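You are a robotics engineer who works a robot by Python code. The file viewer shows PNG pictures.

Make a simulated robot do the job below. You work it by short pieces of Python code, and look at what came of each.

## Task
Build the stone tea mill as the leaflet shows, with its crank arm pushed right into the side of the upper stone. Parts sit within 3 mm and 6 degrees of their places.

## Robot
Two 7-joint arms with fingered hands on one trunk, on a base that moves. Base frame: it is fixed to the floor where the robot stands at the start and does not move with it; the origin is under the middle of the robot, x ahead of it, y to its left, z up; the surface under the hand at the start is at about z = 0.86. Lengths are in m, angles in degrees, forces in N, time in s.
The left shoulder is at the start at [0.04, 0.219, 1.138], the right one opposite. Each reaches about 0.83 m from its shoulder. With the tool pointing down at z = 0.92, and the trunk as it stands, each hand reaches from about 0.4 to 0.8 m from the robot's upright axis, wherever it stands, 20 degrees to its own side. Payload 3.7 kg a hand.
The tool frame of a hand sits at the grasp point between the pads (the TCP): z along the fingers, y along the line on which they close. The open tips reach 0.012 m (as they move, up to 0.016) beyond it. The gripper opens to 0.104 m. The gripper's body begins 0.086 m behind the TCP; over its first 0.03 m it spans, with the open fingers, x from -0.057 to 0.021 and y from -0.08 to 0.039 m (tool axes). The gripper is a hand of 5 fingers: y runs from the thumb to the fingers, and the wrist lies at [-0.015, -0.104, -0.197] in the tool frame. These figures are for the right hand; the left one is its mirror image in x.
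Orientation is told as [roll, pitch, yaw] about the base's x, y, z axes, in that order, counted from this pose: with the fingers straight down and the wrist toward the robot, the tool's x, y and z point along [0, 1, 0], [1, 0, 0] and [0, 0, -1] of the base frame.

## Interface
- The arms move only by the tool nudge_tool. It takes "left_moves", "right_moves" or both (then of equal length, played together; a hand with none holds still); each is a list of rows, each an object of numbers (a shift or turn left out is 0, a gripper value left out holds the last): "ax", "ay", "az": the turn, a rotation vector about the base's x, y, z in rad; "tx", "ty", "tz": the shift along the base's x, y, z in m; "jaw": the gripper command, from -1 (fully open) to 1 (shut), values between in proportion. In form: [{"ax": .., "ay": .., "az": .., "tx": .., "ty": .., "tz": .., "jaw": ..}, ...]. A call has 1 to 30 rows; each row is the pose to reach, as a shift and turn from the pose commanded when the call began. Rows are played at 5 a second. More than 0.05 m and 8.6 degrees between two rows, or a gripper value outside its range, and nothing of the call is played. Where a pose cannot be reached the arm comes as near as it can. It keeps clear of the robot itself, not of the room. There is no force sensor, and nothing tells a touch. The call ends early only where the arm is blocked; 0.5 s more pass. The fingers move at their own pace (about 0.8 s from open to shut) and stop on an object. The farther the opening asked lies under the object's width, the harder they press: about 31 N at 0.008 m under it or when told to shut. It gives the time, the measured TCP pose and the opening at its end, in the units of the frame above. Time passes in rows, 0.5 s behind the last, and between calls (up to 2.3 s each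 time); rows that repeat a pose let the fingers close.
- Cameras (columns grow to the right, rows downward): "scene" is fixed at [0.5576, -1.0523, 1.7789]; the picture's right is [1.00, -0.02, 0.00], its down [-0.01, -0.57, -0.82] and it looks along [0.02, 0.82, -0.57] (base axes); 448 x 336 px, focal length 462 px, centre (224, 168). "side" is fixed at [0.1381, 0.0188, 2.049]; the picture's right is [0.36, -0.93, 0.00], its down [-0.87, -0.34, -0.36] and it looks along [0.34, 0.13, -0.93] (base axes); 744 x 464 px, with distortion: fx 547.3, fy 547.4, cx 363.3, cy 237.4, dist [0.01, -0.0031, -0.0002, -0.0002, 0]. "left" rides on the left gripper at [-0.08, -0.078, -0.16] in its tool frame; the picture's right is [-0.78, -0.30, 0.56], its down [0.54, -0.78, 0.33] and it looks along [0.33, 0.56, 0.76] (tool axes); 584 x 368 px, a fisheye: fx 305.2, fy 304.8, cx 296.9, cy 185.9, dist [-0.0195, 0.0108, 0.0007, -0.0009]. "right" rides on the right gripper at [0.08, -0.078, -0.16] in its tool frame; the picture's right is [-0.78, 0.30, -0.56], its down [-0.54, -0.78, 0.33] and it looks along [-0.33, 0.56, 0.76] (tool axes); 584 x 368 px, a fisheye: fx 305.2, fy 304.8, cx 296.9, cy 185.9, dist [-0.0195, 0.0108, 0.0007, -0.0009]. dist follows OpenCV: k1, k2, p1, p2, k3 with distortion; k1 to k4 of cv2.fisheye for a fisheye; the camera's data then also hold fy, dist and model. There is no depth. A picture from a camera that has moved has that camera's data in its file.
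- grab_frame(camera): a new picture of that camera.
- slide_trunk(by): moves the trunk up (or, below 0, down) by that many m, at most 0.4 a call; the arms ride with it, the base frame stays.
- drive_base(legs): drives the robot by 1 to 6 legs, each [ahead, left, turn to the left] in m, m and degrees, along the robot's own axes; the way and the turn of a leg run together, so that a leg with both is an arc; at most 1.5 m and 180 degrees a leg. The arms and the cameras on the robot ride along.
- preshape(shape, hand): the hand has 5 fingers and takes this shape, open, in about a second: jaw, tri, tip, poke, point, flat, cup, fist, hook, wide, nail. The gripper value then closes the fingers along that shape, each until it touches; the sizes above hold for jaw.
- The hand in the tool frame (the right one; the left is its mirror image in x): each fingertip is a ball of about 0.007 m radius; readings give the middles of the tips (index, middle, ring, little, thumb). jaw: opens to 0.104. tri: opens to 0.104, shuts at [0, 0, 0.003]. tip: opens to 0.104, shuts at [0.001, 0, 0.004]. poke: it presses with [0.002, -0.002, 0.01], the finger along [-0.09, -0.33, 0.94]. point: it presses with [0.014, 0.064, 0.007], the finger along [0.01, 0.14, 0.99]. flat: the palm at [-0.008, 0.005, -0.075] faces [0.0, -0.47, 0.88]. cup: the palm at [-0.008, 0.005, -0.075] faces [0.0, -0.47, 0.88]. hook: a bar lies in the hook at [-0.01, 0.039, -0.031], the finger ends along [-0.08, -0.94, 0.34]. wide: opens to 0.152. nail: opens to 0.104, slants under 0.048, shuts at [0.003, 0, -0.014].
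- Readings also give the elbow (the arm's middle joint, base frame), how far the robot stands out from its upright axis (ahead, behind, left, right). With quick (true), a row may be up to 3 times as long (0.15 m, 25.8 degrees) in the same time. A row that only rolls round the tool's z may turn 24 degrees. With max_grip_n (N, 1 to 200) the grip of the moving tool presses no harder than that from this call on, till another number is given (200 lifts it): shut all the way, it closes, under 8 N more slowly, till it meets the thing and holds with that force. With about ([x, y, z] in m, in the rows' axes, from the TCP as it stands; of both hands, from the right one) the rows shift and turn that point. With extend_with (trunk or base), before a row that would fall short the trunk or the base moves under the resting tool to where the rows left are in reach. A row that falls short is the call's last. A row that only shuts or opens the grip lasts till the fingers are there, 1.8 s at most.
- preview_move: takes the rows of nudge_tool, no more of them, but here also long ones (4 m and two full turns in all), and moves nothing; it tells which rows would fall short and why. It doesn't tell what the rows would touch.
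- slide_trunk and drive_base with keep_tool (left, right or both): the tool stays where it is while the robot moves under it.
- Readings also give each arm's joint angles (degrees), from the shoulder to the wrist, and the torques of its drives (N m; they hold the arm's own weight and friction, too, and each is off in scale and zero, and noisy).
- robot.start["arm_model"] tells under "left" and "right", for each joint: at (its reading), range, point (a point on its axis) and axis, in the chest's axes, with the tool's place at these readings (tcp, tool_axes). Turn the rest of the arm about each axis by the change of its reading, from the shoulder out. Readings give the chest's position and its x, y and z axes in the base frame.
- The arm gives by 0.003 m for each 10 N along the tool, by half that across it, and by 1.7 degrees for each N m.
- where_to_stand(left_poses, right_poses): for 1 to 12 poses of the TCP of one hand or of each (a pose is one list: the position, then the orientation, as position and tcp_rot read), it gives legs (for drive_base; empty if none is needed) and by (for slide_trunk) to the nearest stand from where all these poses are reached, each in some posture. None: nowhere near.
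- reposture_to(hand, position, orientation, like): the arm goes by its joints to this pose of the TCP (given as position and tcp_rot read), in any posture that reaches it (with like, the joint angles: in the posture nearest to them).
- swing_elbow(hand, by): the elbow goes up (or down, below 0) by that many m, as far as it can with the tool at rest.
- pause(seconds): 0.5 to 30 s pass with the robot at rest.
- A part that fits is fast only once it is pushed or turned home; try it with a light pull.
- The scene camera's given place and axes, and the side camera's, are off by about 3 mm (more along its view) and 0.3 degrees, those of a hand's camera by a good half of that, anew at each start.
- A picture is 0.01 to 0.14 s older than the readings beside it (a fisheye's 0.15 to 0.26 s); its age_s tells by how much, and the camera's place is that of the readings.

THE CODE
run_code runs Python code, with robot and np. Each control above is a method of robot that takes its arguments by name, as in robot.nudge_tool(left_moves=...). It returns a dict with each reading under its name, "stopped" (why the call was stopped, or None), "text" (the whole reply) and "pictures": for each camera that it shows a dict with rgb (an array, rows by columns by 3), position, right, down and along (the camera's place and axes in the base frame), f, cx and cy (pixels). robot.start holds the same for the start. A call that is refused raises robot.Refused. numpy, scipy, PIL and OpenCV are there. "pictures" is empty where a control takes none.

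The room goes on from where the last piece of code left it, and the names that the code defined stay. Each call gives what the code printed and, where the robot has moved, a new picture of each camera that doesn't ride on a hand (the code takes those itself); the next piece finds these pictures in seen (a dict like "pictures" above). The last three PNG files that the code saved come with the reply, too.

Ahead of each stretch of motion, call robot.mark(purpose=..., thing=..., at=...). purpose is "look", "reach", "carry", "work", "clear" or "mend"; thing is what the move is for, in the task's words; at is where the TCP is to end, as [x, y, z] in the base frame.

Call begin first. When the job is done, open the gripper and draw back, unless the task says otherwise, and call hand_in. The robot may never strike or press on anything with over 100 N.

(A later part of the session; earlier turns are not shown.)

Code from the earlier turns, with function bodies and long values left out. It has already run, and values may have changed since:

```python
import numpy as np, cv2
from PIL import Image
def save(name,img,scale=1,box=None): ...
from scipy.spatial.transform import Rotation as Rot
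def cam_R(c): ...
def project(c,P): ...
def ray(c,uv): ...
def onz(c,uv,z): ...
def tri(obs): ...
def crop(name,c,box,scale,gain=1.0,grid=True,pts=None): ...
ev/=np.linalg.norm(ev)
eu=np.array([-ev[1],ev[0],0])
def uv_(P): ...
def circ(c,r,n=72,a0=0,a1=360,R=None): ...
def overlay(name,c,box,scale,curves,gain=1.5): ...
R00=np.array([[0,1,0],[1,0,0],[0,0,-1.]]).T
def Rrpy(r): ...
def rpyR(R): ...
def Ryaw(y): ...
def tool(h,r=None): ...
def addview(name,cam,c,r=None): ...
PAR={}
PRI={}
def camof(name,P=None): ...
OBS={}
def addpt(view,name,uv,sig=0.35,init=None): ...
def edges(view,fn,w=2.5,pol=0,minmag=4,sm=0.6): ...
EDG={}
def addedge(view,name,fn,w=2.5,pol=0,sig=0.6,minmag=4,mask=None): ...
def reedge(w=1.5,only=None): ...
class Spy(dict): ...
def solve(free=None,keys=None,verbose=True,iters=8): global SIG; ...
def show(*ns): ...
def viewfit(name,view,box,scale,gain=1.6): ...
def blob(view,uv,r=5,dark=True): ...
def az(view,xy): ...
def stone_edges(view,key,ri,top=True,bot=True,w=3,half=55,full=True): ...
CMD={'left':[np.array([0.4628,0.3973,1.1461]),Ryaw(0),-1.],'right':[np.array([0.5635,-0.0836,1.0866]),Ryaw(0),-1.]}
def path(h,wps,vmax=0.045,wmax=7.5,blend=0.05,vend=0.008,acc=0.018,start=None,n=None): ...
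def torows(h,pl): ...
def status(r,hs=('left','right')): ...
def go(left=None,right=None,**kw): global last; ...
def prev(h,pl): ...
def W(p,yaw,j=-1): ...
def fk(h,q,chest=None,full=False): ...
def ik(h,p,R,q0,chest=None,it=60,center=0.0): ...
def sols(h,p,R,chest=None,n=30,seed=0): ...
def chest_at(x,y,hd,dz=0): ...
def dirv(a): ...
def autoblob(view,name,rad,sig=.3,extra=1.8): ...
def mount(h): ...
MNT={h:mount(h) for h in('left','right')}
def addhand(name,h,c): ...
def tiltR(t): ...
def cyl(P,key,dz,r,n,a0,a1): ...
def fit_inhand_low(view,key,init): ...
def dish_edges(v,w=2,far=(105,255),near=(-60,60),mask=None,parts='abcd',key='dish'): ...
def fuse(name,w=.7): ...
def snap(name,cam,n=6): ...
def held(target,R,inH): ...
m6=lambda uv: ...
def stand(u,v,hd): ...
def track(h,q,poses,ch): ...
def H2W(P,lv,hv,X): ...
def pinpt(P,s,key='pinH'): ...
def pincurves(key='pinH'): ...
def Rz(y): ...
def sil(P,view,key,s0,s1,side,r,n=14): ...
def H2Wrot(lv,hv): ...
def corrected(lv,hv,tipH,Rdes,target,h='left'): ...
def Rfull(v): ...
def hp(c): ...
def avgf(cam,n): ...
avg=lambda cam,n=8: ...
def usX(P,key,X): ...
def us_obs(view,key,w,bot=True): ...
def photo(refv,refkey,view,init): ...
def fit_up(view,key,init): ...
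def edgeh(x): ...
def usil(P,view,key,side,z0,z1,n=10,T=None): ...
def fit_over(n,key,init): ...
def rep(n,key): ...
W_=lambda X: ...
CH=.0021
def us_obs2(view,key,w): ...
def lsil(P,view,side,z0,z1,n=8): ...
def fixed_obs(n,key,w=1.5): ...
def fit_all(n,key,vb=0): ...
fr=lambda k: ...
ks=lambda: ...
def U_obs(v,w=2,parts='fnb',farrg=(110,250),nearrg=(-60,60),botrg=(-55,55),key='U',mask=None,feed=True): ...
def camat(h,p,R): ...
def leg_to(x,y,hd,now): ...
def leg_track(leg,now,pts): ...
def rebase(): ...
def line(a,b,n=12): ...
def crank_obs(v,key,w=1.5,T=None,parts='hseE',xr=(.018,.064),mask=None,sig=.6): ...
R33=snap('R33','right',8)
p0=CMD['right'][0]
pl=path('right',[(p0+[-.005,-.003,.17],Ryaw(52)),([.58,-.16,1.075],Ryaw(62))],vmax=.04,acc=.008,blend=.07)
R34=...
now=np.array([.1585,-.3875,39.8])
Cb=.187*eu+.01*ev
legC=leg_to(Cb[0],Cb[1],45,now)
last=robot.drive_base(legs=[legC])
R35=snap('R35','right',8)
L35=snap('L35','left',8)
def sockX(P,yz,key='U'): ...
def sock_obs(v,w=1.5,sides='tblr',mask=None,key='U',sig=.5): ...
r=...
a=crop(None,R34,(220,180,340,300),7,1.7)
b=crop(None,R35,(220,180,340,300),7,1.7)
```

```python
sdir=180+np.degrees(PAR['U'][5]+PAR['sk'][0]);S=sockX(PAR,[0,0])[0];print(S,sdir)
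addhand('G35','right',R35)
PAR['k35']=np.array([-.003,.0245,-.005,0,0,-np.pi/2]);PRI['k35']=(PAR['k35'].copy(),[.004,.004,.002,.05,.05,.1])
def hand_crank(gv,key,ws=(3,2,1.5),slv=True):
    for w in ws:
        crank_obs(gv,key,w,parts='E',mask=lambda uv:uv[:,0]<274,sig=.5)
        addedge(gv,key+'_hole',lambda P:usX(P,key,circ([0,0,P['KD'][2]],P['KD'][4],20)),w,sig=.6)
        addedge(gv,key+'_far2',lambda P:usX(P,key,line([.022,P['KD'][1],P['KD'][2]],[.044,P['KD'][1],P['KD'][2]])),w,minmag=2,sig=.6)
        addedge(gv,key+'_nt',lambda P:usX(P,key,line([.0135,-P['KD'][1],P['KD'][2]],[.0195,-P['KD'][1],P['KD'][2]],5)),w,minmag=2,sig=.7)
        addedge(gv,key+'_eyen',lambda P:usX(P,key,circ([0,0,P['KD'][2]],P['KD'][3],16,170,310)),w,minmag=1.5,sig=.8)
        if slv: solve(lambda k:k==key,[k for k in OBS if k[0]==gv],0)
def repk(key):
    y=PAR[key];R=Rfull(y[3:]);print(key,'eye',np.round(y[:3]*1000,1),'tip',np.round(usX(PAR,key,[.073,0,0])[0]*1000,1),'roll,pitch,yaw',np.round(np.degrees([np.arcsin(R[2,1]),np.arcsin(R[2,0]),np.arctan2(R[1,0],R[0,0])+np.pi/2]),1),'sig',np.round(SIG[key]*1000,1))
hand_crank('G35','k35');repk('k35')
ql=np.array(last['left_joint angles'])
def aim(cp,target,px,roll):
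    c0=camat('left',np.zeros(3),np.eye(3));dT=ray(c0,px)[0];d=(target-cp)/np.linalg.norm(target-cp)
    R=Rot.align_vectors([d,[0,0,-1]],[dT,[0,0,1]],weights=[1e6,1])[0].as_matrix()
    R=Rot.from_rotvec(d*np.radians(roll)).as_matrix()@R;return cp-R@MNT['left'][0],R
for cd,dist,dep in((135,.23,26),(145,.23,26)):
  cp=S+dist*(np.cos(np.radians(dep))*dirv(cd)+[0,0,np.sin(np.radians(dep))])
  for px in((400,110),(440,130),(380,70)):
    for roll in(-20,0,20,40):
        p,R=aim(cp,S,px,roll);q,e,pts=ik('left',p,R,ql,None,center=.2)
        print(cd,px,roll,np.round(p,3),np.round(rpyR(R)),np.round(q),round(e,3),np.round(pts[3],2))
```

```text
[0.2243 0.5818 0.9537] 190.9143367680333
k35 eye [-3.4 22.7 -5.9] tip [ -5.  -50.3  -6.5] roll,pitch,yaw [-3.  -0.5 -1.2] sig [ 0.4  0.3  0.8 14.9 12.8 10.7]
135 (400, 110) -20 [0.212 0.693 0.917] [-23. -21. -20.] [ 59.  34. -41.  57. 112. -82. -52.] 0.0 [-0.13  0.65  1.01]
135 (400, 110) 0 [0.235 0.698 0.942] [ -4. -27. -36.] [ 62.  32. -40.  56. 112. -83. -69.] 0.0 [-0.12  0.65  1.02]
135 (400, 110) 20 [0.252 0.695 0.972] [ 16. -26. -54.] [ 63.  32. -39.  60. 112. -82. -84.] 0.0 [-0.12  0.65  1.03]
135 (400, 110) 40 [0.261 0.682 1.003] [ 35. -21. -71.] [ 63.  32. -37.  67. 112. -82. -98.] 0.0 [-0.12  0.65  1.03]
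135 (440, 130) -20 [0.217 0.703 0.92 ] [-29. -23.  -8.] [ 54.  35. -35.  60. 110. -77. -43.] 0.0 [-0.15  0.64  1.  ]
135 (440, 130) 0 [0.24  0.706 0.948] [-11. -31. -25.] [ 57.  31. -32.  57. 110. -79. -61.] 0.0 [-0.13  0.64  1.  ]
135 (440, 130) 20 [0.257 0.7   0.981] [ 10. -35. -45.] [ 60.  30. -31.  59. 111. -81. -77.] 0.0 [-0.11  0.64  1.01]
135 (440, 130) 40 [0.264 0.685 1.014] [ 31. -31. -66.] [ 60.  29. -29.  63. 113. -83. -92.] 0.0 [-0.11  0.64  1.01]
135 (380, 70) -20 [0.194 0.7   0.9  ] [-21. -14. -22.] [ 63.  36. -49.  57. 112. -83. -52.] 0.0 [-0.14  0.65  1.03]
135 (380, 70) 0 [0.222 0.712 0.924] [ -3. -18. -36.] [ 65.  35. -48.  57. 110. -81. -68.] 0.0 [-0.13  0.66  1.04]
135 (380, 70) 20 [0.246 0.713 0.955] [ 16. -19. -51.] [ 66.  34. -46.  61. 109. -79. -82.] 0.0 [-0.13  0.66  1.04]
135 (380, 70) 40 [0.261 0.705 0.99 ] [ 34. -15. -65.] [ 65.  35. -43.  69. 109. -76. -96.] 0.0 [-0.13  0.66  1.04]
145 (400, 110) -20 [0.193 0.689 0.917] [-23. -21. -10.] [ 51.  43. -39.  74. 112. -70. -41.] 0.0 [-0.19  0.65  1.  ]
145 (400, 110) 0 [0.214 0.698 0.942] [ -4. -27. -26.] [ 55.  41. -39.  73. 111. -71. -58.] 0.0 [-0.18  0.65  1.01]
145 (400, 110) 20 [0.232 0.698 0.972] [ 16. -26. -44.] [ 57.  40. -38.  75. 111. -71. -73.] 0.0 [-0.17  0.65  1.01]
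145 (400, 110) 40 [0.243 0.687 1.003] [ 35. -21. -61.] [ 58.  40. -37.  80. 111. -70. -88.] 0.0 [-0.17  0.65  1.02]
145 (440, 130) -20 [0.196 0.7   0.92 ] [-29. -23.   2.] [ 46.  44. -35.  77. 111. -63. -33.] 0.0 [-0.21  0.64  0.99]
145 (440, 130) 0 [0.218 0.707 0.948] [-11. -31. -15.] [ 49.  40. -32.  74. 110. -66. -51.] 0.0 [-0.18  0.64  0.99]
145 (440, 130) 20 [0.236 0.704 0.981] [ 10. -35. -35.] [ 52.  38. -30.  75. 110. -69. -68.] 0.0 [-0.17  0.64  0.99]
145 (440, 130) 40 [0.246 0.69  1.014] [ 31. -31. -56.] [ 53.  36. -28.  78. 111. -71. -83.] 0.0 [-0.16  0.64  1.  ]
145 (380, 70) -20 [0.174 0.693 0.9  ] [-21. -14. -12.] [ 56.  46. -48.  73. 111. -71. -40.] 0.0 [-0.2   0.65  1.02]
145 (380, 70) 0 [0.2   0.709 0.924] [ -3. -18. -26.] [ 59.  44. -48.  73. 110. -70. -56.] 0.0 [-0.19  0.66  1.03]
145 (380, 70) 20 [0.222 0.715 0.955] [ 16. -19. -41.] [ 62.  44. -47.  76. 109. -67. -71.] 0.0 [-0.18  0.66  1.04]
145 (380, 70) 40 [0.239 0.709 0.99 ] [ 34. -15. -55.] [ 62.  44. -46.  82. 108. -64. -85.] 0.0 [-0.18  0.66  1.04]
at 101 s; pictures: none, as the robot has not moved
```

```python
cp=S+.25*(np.cos(np.radians(26))*dirv(135)+[0,0,np.sin(np.radians(26))]);pO,RO=aim(cp,S,(380,75),0);print(pO,rpyR(RO))
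y=PAR['k35'].copy();y[3:5]*=.7
RK=Rz(sdir-180)@Rfull(y[3:]).T      # hand rotation that lays the bar level along the socket's axis
tipH=y[:3]+Rfull(y[3:])@[.073,0,0]
pre=S+.025*dirv(sdir)-RK@tipH;print(pre,rpyR(RK@R00))
robot.mark(purpose='carry',thing='crank arm',at=pre.tolist())
plR=path('right',[([.19,.47,1.05],Ryaw(88)),(pre+.02*dirv(sdir)+[0,-.005,.025],RK@R00),(pre,)],vmax=.035,acc=.008,vend=.003,blend=.04)
plL=path('left',[(pO+[-.03,.02,.05],RO),(pO,)],n=len(plR),acc=.008,vend=.004)
print(len(plR),len(plL))
r=robot.preview_move(left_moves=torows('left',plL),right_moves=torows('right',plR));print(r['text'])
prev('right',plR+[(pre+.06*dirv(sdir-180),RK@R00,1.)])
```

```text
[0.2109 0.7219 0.9347] [ -2.6949 -19.2861 -36.8894]
[0.1495 0.5711 0.9598] [ -0.3767  -2.0826 102.1566]
13 13
every row is in reach
left fingertips at the last pose, as now bent (base frame): [[0.223, 0.705, 0.937], [0.234, 0.718, 0.936], [0.243, 0.731, 0.939], [0.251, 0.745, 0.95], [0.198, 0.731, 0.925]]
right fingertips at the last pose, as now bent (base frame): [[0.141, 0.575, 0.957], [0.162, 0.58, 0.957], [0.176, 0.568, 1.026], [0.188, 0.569, 1.032], [0.156, 0.555, 0.957]]
every row is in reach
right fingertips at the last pose, as now bent (base frame): [[0.2, 0.587, 0.957], [0.221, 0.591, 0.957], [0.235, 0.579, 1.026], [0.247, 0.581, 1.032], [0.215, 0.566, 0.957]]
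at 101 s; pictures: scene, side
```

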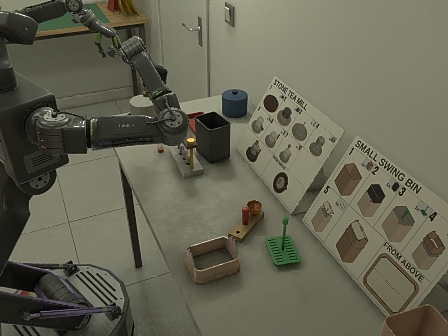

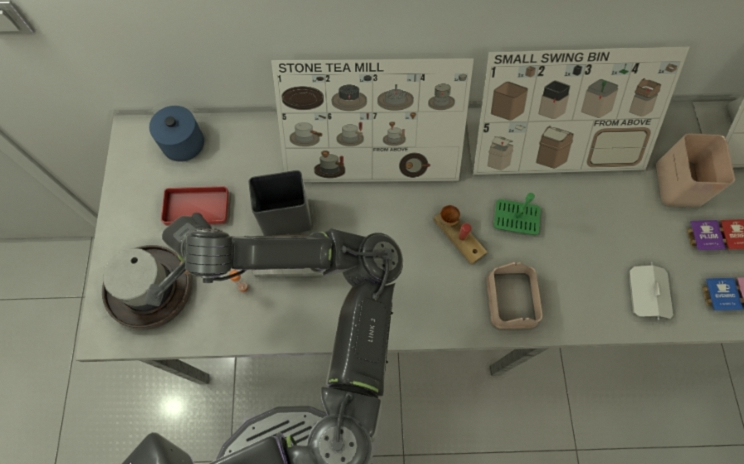

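```python
go(left=plL,right=plR);print(last['right_fingertips'])
R36=snap('R36','right',10);L36=snap('L36','left',12);SD36=snap('SD36','side',6);SC36=snap('SC36','scene',6)
save('r.png',np.clip(R36['rgb']*1.6,0,255).astype(np.uint8),2);save('l.png',np.clip(L36['rgb']*1.6,0,255).astype(np.uint8),2)
crop('a.png',L36,(350,10,510,130),9,2.0)
```

```text
t 104.3 stopped: None
left [0.2105 0.7211 0.9341] [-2.6, -19.4, -36.8] gap 0.0223 err mm [-0.4 -0.8 -0.6] deg [ 0.  -0.1  0.1]
   q [83.2, 42.2, -87.3, 58.1, 142.3, -69.5, -78.4] tau [16.7, 1.63, 5.15, 1.03, 1.04, 0.22, 0.13] elbow [-0.1533, 0.6756, 1.1116]
right [0.1508 0.5704 0.9606] [-0.4, -2.1, 101.9] gap 0.0058 err mm [ 1.3 -0.7  0.8] deg [ 0.  -0.  -0.3]
   q [75.1, 9.4, -70.9, 102.4, -121.9, 75.0, -149.4] tau [15.59, -1.26, 7.61, 2.11, -0.41, -0.62, 0.22] elbow [0.3638, 0.2443, 1.0636]
[[0.009, 0.007, 0.0029], [-0.0126, 0.008, 0.0043], [-0.0241, -0.0039, -0.0661], [-0.0373, -0.0055, -0.0706], [-0.0024, -0.0152, 0.0027]]
at 104 s; pictures: scene, side, r.png, l.png, a.png
```

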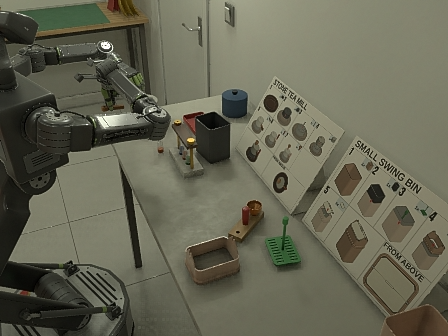

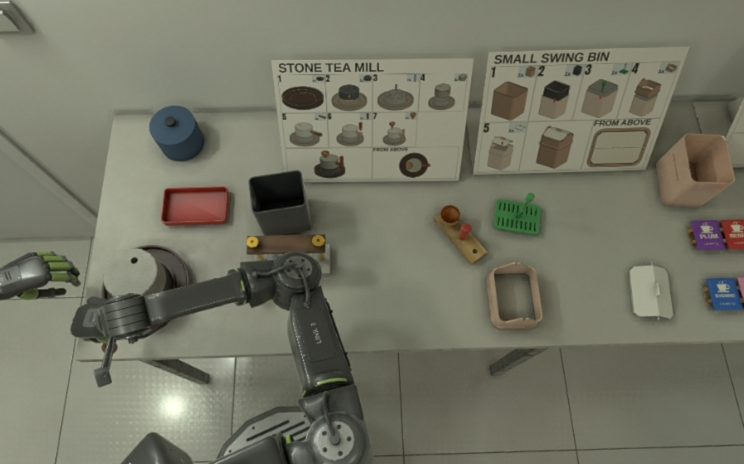

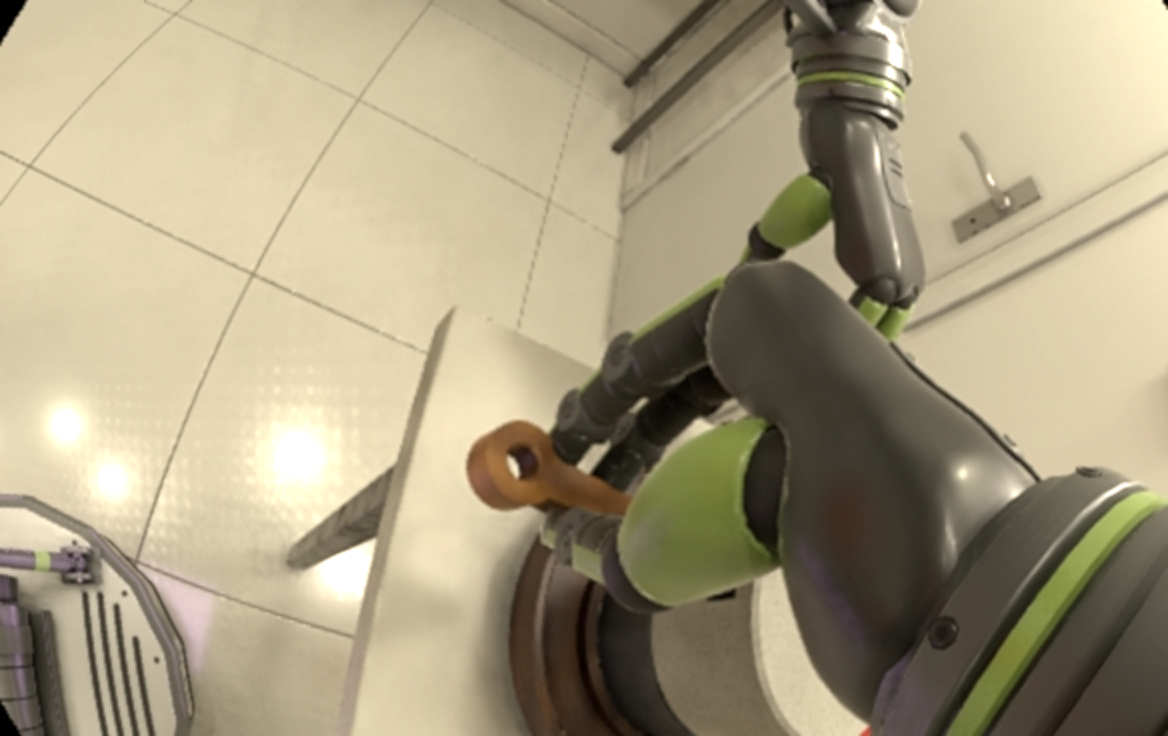

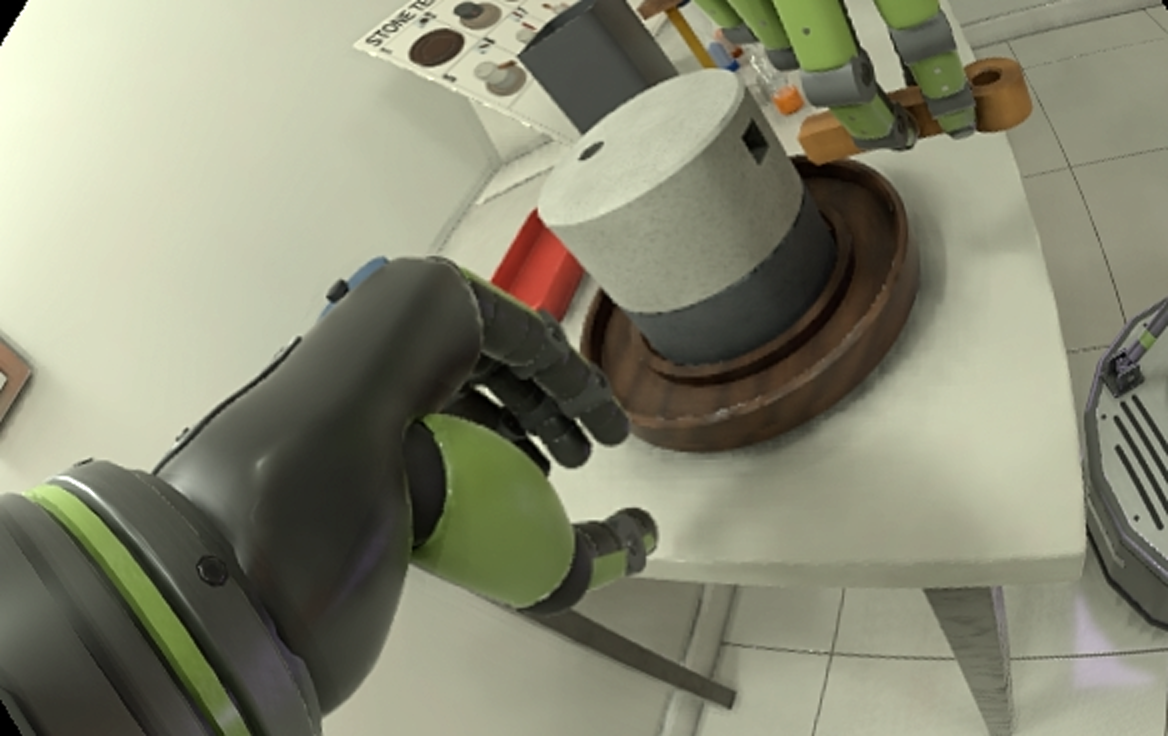

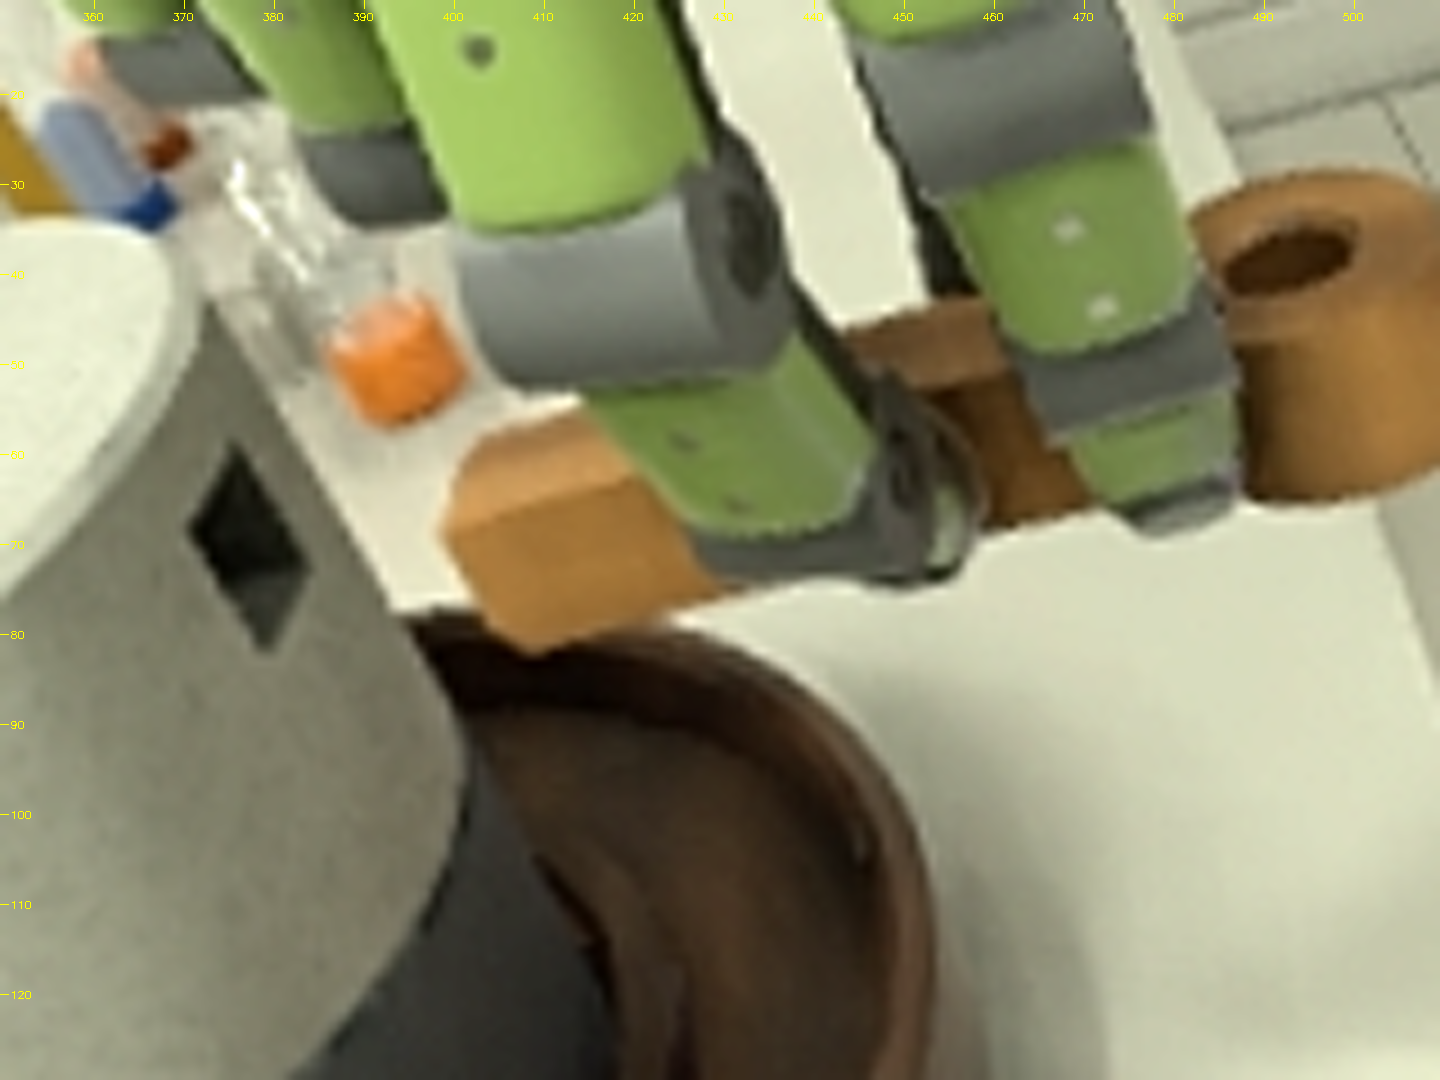

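```python
def mill_obs(lv,rv,w,sock='tblr'):
    OBS[(lv,'Uf')]=(lv,lambda P:usX(P,'U',[.0282,0,0]),np.array([blob(lv,project(camof(lv),usX(PAR,'U',[.0282,0,0]))[0],8)]),None,.4)
    a=az(lv,PAR['U'])-np.degrees(PAR['U'][5])
    addedge(lv,'U_far',lambda P:usX(P,'U',circ([0,0,0],.055-CH,24,a+130,a+240)),w,minmag=3,sig=.8)
    addedge(lv,'U_bot',lambda P:usX(P,'U',circ([0,0,-P['ub'][0]],.055,30,a-60,a+65)),w,minmag=3,pol=-1,sig=.6)
    addedge(lv,'U_topn',lambda P:usX(P,'U',circ([0,0,0],.055-CH,24,a-50,a+70)),w,minmag=2,pol=-1,sig=.9)
    for sd in(1,-1): addedge(lv,'U_sil%d'%sd,lambda P,sd=sd:usil(P,lv,'U',sd,-.006,-.033),w,minmag=3,sig=.6)
    a2=az(lv,PAR['dish'])
    addedge(lv,'dish_bot',lambda P:circ([*P['dish'],P['dzb'][0]],P['dg'][3],24,a2-35,a2+55),w,pol=1,sig=1.)
    sock_obs(lv,w,sock)
    if rv:
        a=az(rv,PAR['U'])-np.degrees(PAR['U'][5]);m=lambda uv:uv[:,1]>312
        addedge(rv,'U_bot',lambda P:usX(P,'U',circ([0,0,-P['ub'][0]],.055,30,a-20,a+65)),w,minmag=3,pol=-1,sig=.6,mask=m)
        addedge(rv,'U_topn',lambda P:usX(P,'U',circ([0,0,0],.055-CH,24,a-20,a+70)),w,minmag=2,pol=-1,sig=.9,mask=lambda uv:(uv[:,1]>300)&(uv[:,0]<400))
        a2=az(rv,PAR['dish'])
        addedge(rv,'dish_ringin',lambda P:circ([*P['dish'],P['dg'][2]],P['dg2'][0],24,a2-20,a2+60),w,pol=1,minmag=2,mask=m)
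PAR['dzb']=np.array([.86]);PRI['dzb']=(np.array([.86]),[.003])
def obs_crank_left(lv,rv,gv,key,w,vis):
    T=lambda P,X:H2W(P,rv,gv,usX(P,key,X));D_=lambda P:P['KD']
    def L(nm,a,b,n=8,**k): addedge(lv,key+nm,lambda P:T(P,line(np.array(a)*[1,D_(P)[1],D_(P)[2]],np.array(b)*[1,D_(P)[1],D_(P)[2]],n)),w,minmag=2,**{'sig':.5,**k})
    for nm,(y,z) in(('fT',(-1,1)),('nT',(1,1)),('nB',(1,-1))):
        for j,(x0,x1) in enumerate(vis.get(nm,[])): L(nm+str(j),[x0,y,z],[x1,y,z])
    if vis.get('end'):
        addedge(lv,key+'endN',lambda P:T(P,line([P['KD'][0],P['kc'][0],-.0035],[P['KD'][0],P['kc'][0],.0035],6)),w,minmag=2,sig=.7)
        addedge(lv,key+'endT',lambda P:T(P,line([P['KD'][0],-.003,P['kc'][0]],[P['KD'][0],.003,P['kc'][0]],6)),w,minmag=2,sig=.7)
    addedge(lv,key+'hole',lambda P:T(P,circ([0,0,P['KD'][2]],P['KD'][4],14,*vis.get('hole',(50,330)))),w,pol=1,sig=.6)
    addedge(lv,key+'eT',lambda P:T(P,circ([0,0,P['KD'][2]],P['KD'][3],12,*vis.get('eT',(195,290)))),w,sig=.6)
    addedge(lv,key+'eB',lambda P:T(P,circ([0,0,-P['KD'][2]],P['KD'][3],12,*vis.get('eB',(70,160)))),w,sig=.6)
PAR['kc']=np.array([.0052]);PRI['kc']=(np.array([.0052]),[.0007])
addhand('G36','right',R36);PAR['k36']=PAR['k35']+[-.001,0,0,0,0,.03];PRI['k36']=(PAR['k36'].copy(),[.004,.004,.003,.08,.08,.1])
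hand_crank('G36','k36',(4,2,1.5));repk('k36')
for w in(4,2): mill_obs('L36','R36',w);solve(verbose=0)
def crankwire(T):
    L_,w_,h_,r_,rh=PAR['KD'];c=PAR['kc'][0]
    cur=[line([.012,y*w_,z*h_],[L_-.002,y*w_,z*h_],30) for y,z in((-1,1),(1,1),(1,-1))]+[circ([0,0,h_],rh,16),circ([0,0,h_],r_,30),circ([0,0,-h_],r_,15,20,200),line([L_,c,-c],[L_,c,c],6),line([L_,-c,c],[L_,c,c],6)]
    return [T(x) for x in cur]
T36=lambda X:H2W(PAR,'R36','G36',usX(PAR,'k36',X))
overlay('a.png',camof('L36'),(360,15,530,105),9,crankwire(T36),2.0)
viewfit('b.png','L36',(260,20,480,235),5,1.8);viewfit('c.png','R36',(240,240,440,368),6,1.6)
show('U','sk','v_L36','v_R36')
```

```text
k36 eye [-5.7 22.2 -6.2] tip [ -1.  -50.7  -8.1] roll,pitch,yaw [-2.6 -1.5  3.7] sig [ 0.4  0.3  0.8 15.8 13.6 10.3]
U [ 0.2783  0.592   0.972  -0.0001 -0.0018  0.189 ] +- [0.34 0.37 0.81 1.81 1.77 5.74]
sk [0.0031 0.0176 0.0071 0.0073] +- [7.8  0.34 0.16 0.14]
v_L36 [-0.0009  0.0004 -0.0006  0.0002  0.0004 -0.0001] +- [1.33 1.32 1.45 0.42 0.46 0.47]
v_R36 [ 0.0006 -0.0001 -0.0002  0.0001 -0.0004  0.0001] +- [1.35 1.36 1.46 0.46 0.5  0.53]
at 104 s; pictures: a.png, b.png, c.png
```

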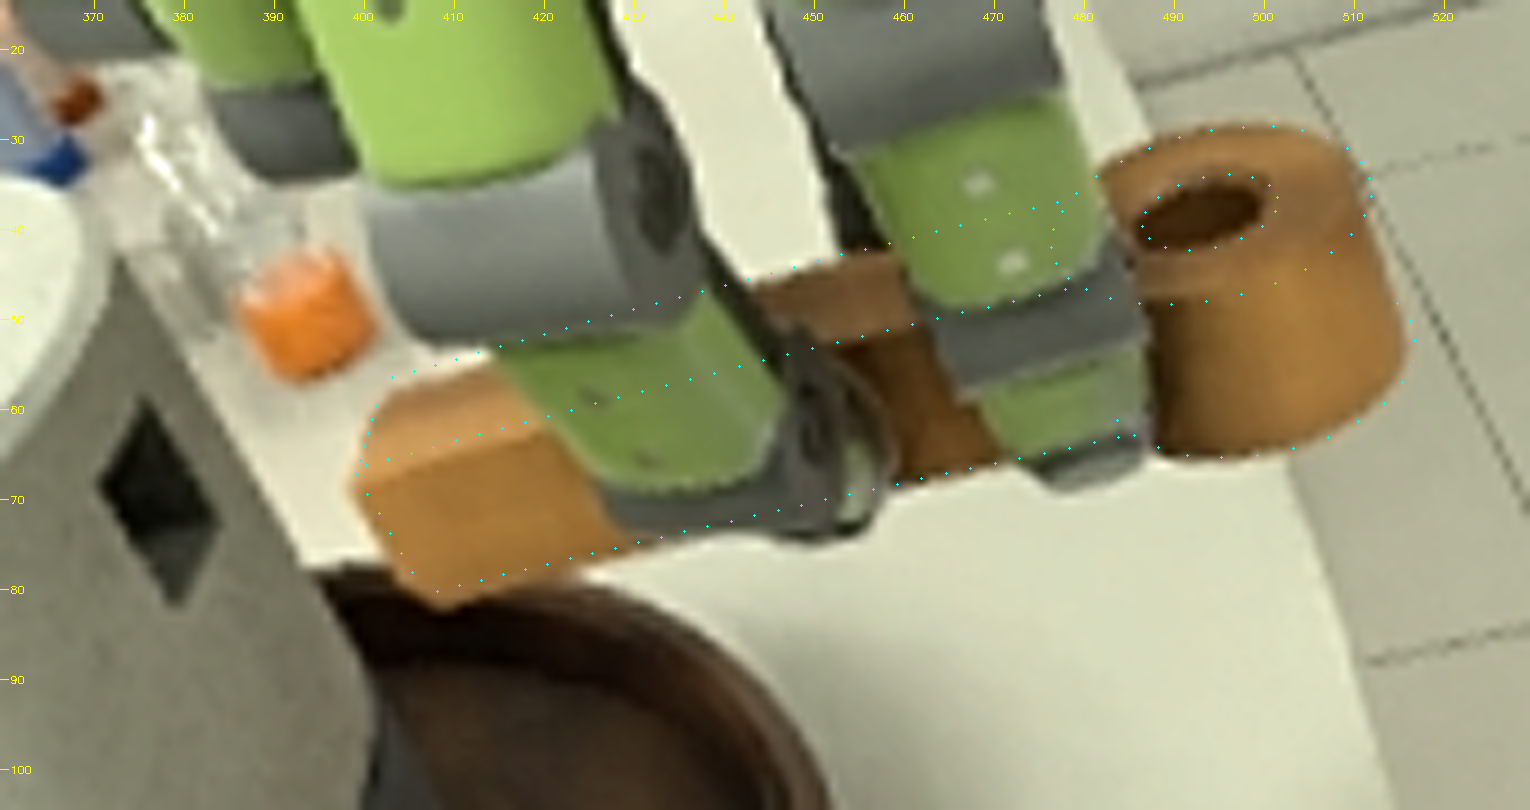

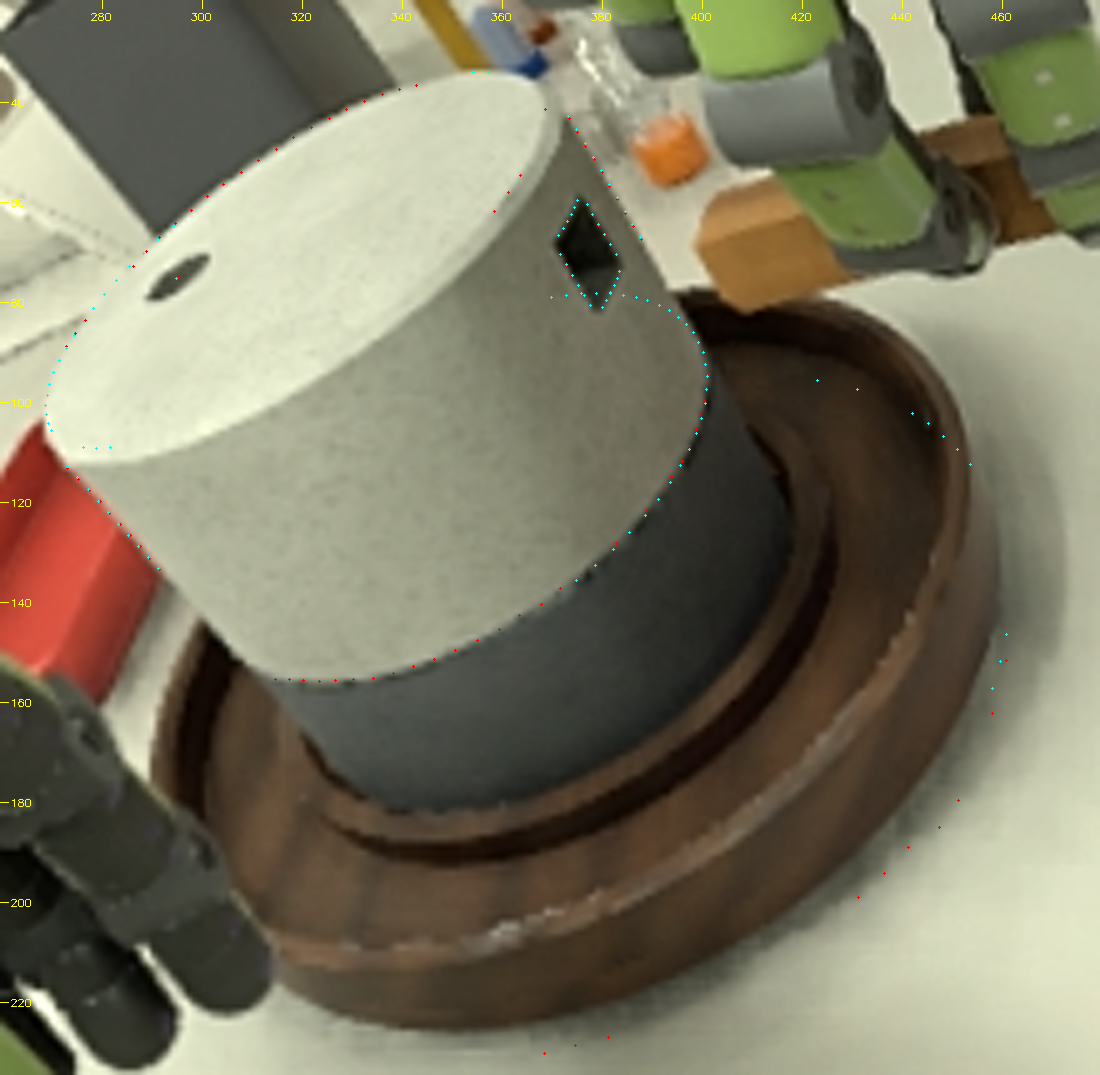

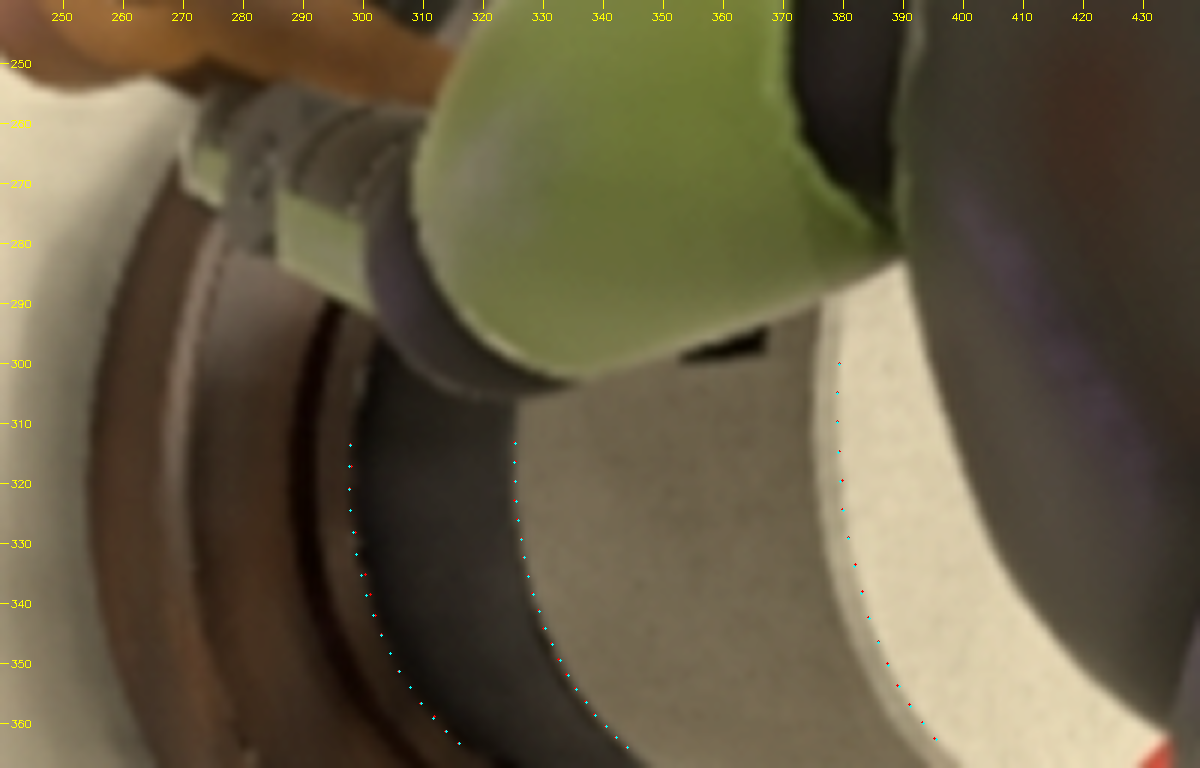

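```python
def mill_obs(lv,rv,w,sock='tblr',rsock=False):
    OBS[(lv,'Uf')]=(lv,lambda P:usX(P,'U',[.0282,0,0]),np.array([blob(lv,project(camof(lv),usX(PAR,'U',[.0282,0,0]))[0],8)]),None,.4)
    a=az(lv,PAR['U'])-np.degrees(PAR['U'][5]);a2=az(lv,PAR['dish'])
    addedge(lv,'U_far',lambda P:usX(P,'U',circ([0,0,0],.055-CH,24,a+130,a+240)),w,minmag=3,sig=.8)
    addedge(lv,'U_bot',lambda P:usX(P,'U',circ([0,0,-P['ub'][0]],.055,30,a-60,a+65)),w,minmag=3,pol=-1,sig=.6)
    addedge(lv,'U_topn',lambda P:usX(P,'U',circ([0,0,0],.055-CH,24,a-50,a+70)),w,minmag=2,pol=-1,sig=.9)
    for sd in(1,-1): addedge(lv,'U_sil%d'%sd,lambda P,sd=sd:usil(P,lv,'U',sd,-.006,-.033),w,minmag=3,sig=.6)
    addedge(lv,'dish_bot',lambda P:circ([*P['dish'],P['dzb'][0]],P['dg'][3],24,a2-35,a2+55),w,pol=1,sig=1.)
    sock_obs(lv,w,sock)
    if rv:
        b=az(rv,PAR['U'])-np.degrees(PAR['U'][5]);b2=az(rv,PAR['dish']);m=lambda uv:uv[:,1]>312
        addedge(rv,'U_bot',lambda P:usX(P,'U',circ([0,0,-P['ub'][0]],.055,30,b-20,b+65)),w,minmag=3,pol=-1,sig=.6,mask=m)
        addedge(rv,'U_topn',lambda P:usX(P,'U',circ([0,0,0],.055-CH,24,b-20,b+70)),w,minmag=2,pol=-1,sig=.9,mask=lambda uv:(uv[:,1]>300)&(uv[:,0]<400))
        addedge(rv,'dish_ringin',lambda P:circ([*P['dish'],P['dg'][2]],P['dg2'][0],24,b2-20,b2+60),w,pol=1,minmag=2,mask=m)
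        if rsock: addedge(rv,'sockr',lambda P:sockX(P,line((1,-.7),(1,.7),6)),w,minmag=2,sig=.4);addedge(rv,'sockl',lambda P:sockX(P,line((-1,-.7),(-1,.7),6)),w,minmag=2,sig=.4,mask=lambda uv:uv[:,1]>296)
for k in [k for k in OBS if k[0] in('L36','R36')]: OBS.pop(k)
vis36=dict(fT=[(.063,.069),(.028,.036)],nT=[(.06,.069),(.031,.036)],nB=[(.055,.069),(.027,.034)],end=True)
def crank_rel(rv,gv,key):
    sd=180+np.degrees(PAR['U'][5]+PAR['sk'][0]);S=sockX(PAR,[0,0])[0];Rs=Rz(sd-180)
    O=H2W(PAR,rv,gv,usX(PAR,key,np.vstack([np.zeros(3),np.eye(3)*.073])));R=Rs.T@((O[1:]-O[0]).T/.073)
    print('socket',S,round(sd,1),'| tip (in,left,up) mm',np.round(Rs.T@(O[1]-S)*1000,2),'eye',np.round(Rs.T@(O[0]-S)*1000,2),'roll,pitch,yaw',np.round(np.degrees([np.arcsin(R[2,1]),np.arcsin(R[2,0]),np.arctan2(R[1,0],R[0,0])]),1))
    return S,sd
for w in(3,2,1.5):
    mill_obs('L36','R36',w,rsock=True);obs_crank_left('L36','R36','G36','k36',w,vis36);hand_crank('G36','k36',(1.5,),slv=False);solve(verbose=0)
for k in [k for k in OBS if k[0]=='R36' and k[1].startswith('sock')]: print(k,OBS[k][2].mean(0))
repk('k36');S,sdir=crank_rel('R36','G36','k36');show('U','sk','KD','kc','v_L36','v_R36')
viewfit('a.png','L36',(360,15,530,105),9,2.0);viewfit('c.png','R36',(240,240,440,368),6,1.6);viewfit('b.png','G36',(220,190,330,270),10,1.6)
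```

```text
('R36', 'sockl') [357.7547 296.9199]
k36 eye [-5.7 21.7 -6. ] tip [ -0.2 -51.   -9.3] roll,pitch,yaw [-3.1 -2.6  4.3] sig [0.5 0.5 0.8 3.3 8.  4.4]
socket [0.224  0.5821 0.9545] 190.3 | tip (in,left,up) mm [-22.79   2.91  -3.17] eye [-95.33  -4.83  -0.51] roll,pitch,yaw [-0.9 -2.1  6.1]
U [ 0.2781  0.5919  0.9723 -0.0003 -0.      0.1969] +- [0.34 0.34 0.77 1.72 1.58 5.61]
sk [-0.0177  0.0178  0.0068  0.0073] +- [6.84 0.2  0.14 0.14]
KD [0.0734 0.0068 0.0067 0.0128 0.0054] +- [0.29 0.06 0.06 0.07 0.06]
kc [0.0056] +- [0.45]
v_L36 [-0.0005 -0.      0.0006  0.0003  0.0003  0.0001] +- [1.26 1.25 1.4  0.41 0.44 0.44]
v_R36 [ 0.0004 -0.0002 -0.0004  0.0003  0.0002  0.0002] +- [1.35 1.34 1.44 0.44 0.46 0.5 ]
at 104 s; pictures: a.png, c.png, b.png
```

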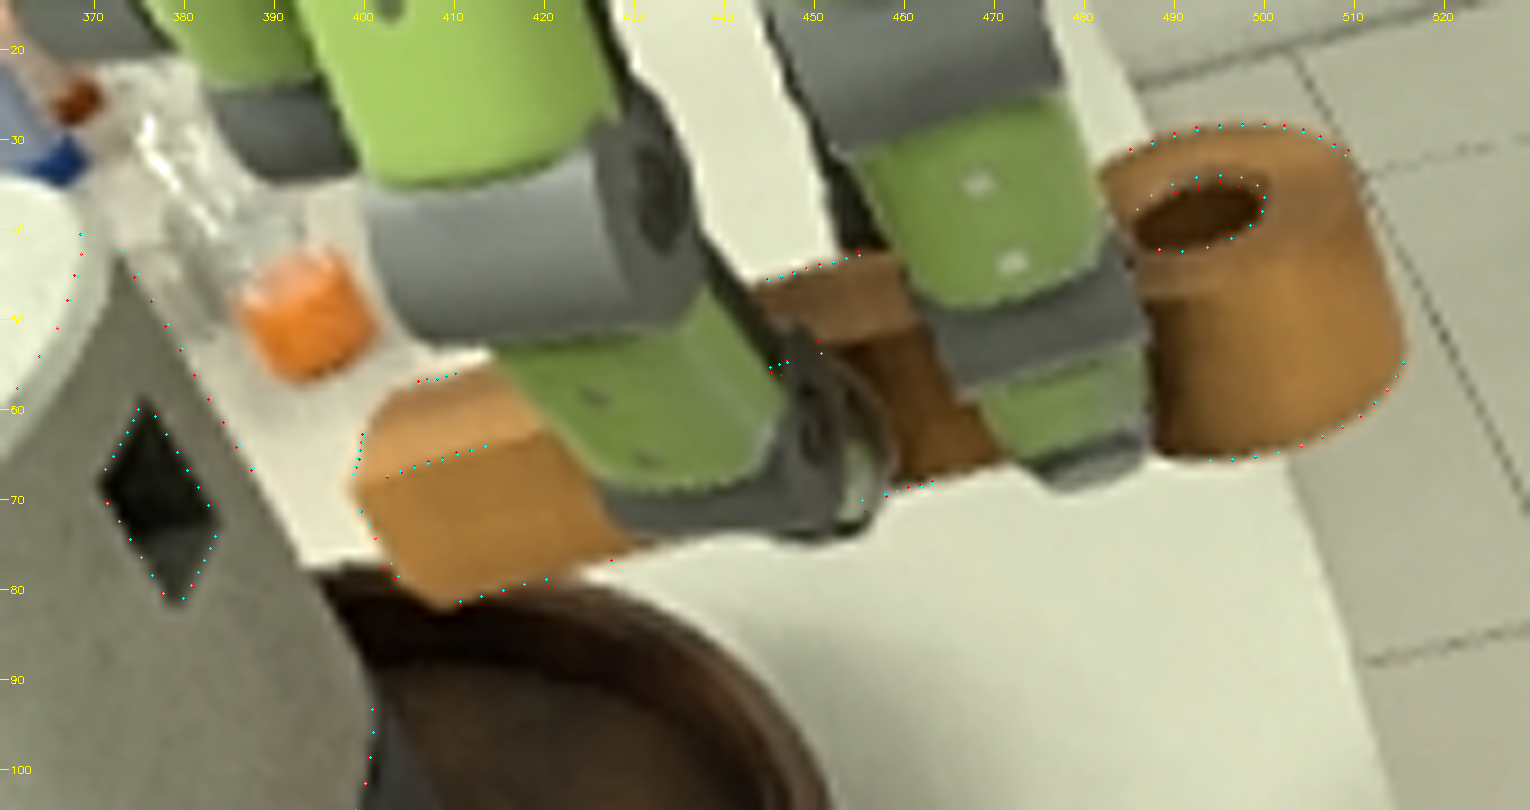

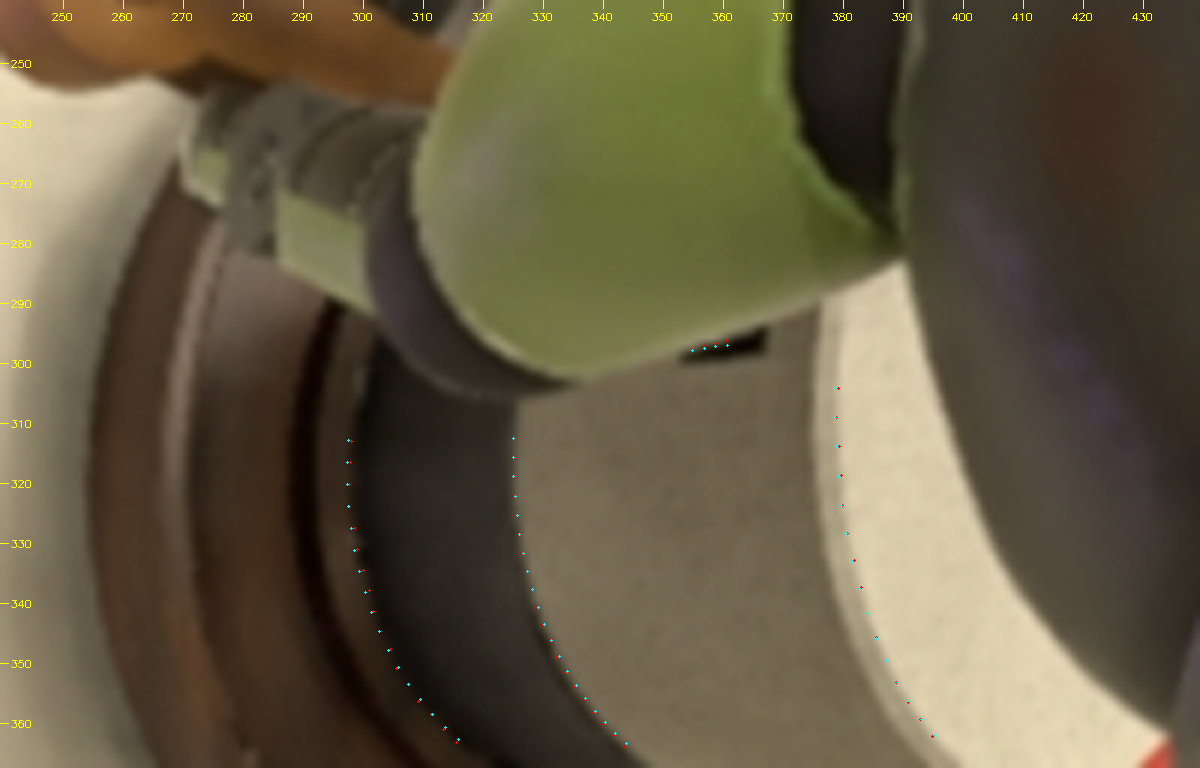

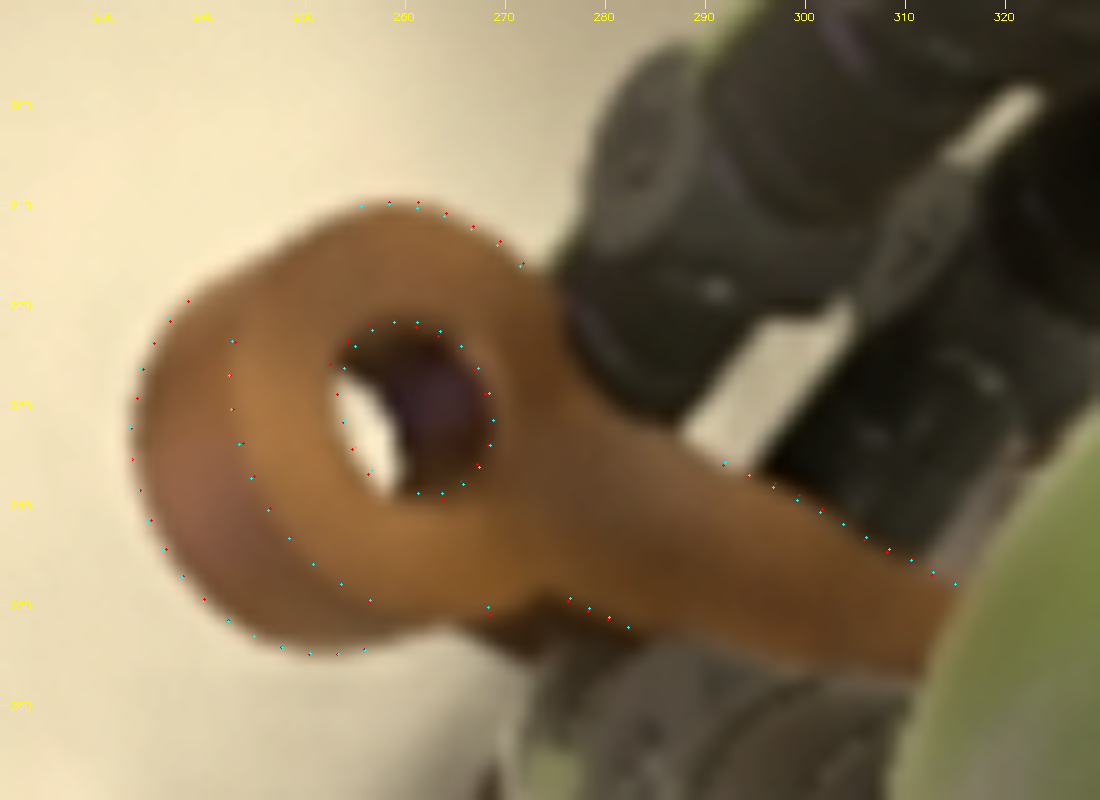

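```python
OBS.pop(('R36','sockl'));EDG.pop(('R36','sockl'));EDG.pop(('R36','sockr'),None)
OBS[('R36','sockc')]=('R36',lambda P:sockX(P,[[-1,1]]),np.array([[367.2,298.3]]),None,.4)
OBS[('R36','socke')]=('R36',lambda P:sockX(P,[[-1,-.6]]),np.array([[355,299.6]]),np.array([[.11,.99]]),.3)
solve(verbose=0);print(project(camof('R36'),sockX(PAR,[[-1,1],[-1,-.6]])));repk('k36');S,sdir=crank_rel('R36','G36','k36');show('sk')
def line_up(rv,gv,key,gap,dy=0,dz=0):
    y=PAR[key];RK=Rz(sdir-180)@Rfull(y[3:]).T;tipH=usX(PAR,key,[PAR['KD'][0],0,0])[0]
    return corrected(rv,gv,tipH,RK,S+gap*dirv(sdir)+dy*dirv(sdir-90)+[0,0,dz],'right')
p1,R1=line_up('R36','G36','k36',.005);print(p1-CMD['right'][0],rpyR(R1))
p0=CMD['right'][0]
go(right=path('right',[(p1+.008*dirv(sdir),R1),(p1,)],vmax=.008,acc=.004,vend=.002,wmax=2.5,blend=.005));print(last['right_fingertips'])
def look_crank(n,prevkey,vis,sock='tblr',free_U=False):
    rv,lv,gv,key='R%d'%n,'L%d'%n,'G%d'%n,'k%d'%n
    c=snap(rv,'right',10);snap(lv,'left',10);addhand(gv,'right',c)
    PAR[key]=PAR[prevkey].copy();PRI[key]=(PAR[key].copy(),[.004,.004,.003,.08,.08,.1])
    hand_crank(gv,key,(4,2,1.5))
    fr=lambda k:k in(key,'v_'+rv,'v_'+lv) or (free_U and k in('U','dish'));ks=lambda:[k for k in OBS if k[0] in(rv,lv,gv)]
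    for w in(3,2,1.5):
        mill_obs(lv,rv,w,sock);obs_crank_left(lv,rv,gv,key,w,vis);hand_crank(gv,key,(1.5,),slv=False);solve(fr,ks(),0)
    repk(key);r=crank_rel(rv,gv,key)
    viewfit('a.png',lv,(340,15,510,105),9,2.0);viewfit('b.png',rv,(220,190,440,368),5,1.6)
    return r
S,sdir=look_crank(37,'k36',vis36,sock='tr')
```

```text
[[366.9591 298.1281]
 [355.6935 299.6881]]
k36 eye [-5.7 21.7 -5.6] tip [ -0.3 -51.   -9. ] roll,pitch,yaw [-3.  -2.6  4.3] sig [0.5 0.5 0.8 3.3 8.  4.4]
socket [0.2243 0.5815 0.9544] 190.9 | tip (in,left,up) mm [-23.25   4.1   -2.76] eye [-95.87  -2.83  -0.06] roll,pitch,yaw [-0.9 -2.1  5.4]
sk [-0.0055  0.0179  0.0071  0.0073] +- [6.77 0.19 0.13 0.13]
[0.0172 0.004  0.0009] [-2.4274 -3.1143 96.7844]
t 105.6 stopped: None
right [0.167  0.5715 0.9618] [-2.4, -3.1, 96.7] gap 0.0065 err mm [ 0.2 -3.6  1. ] deg [-0.   0.  -0.1]
   q [74.8, 9.9, -71.0, 103.2, -126.8, 77.3, -145.1] tau [16.44, -1.48, 7.38, 1.86, -0.45, -0.74, 0.12] elbow [0.3658, 0.2438, 1.0672]
[[0.009, 0.007, 0.0029], [-0.0126, 0.008, 0.0043], [-0.0241, -0.0039, -0.0661], [-0.0373, -0.0055, -0.0706], [-0.0016, -0.0149, 0.0034]]
k37 eye [-5.4 21.8 -5.9] tip [ -2.  -51.1  -6.9] roll,pitch,yaw [-3.5 -0.8  2.7] sig [0.2 0.2 0.4 3.6 9.  4. ]
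socket [0.2243 0.5815 0.9544] 190.9 | tip (in,left,up) mm [-6.36 -2.84  2.43] eye [-79.3   -0.87   0.19] roll,pitch,yaw [-0.6  1.8 -1.6]
at 106 s; pictures: scene, side, a.png, b.png
```

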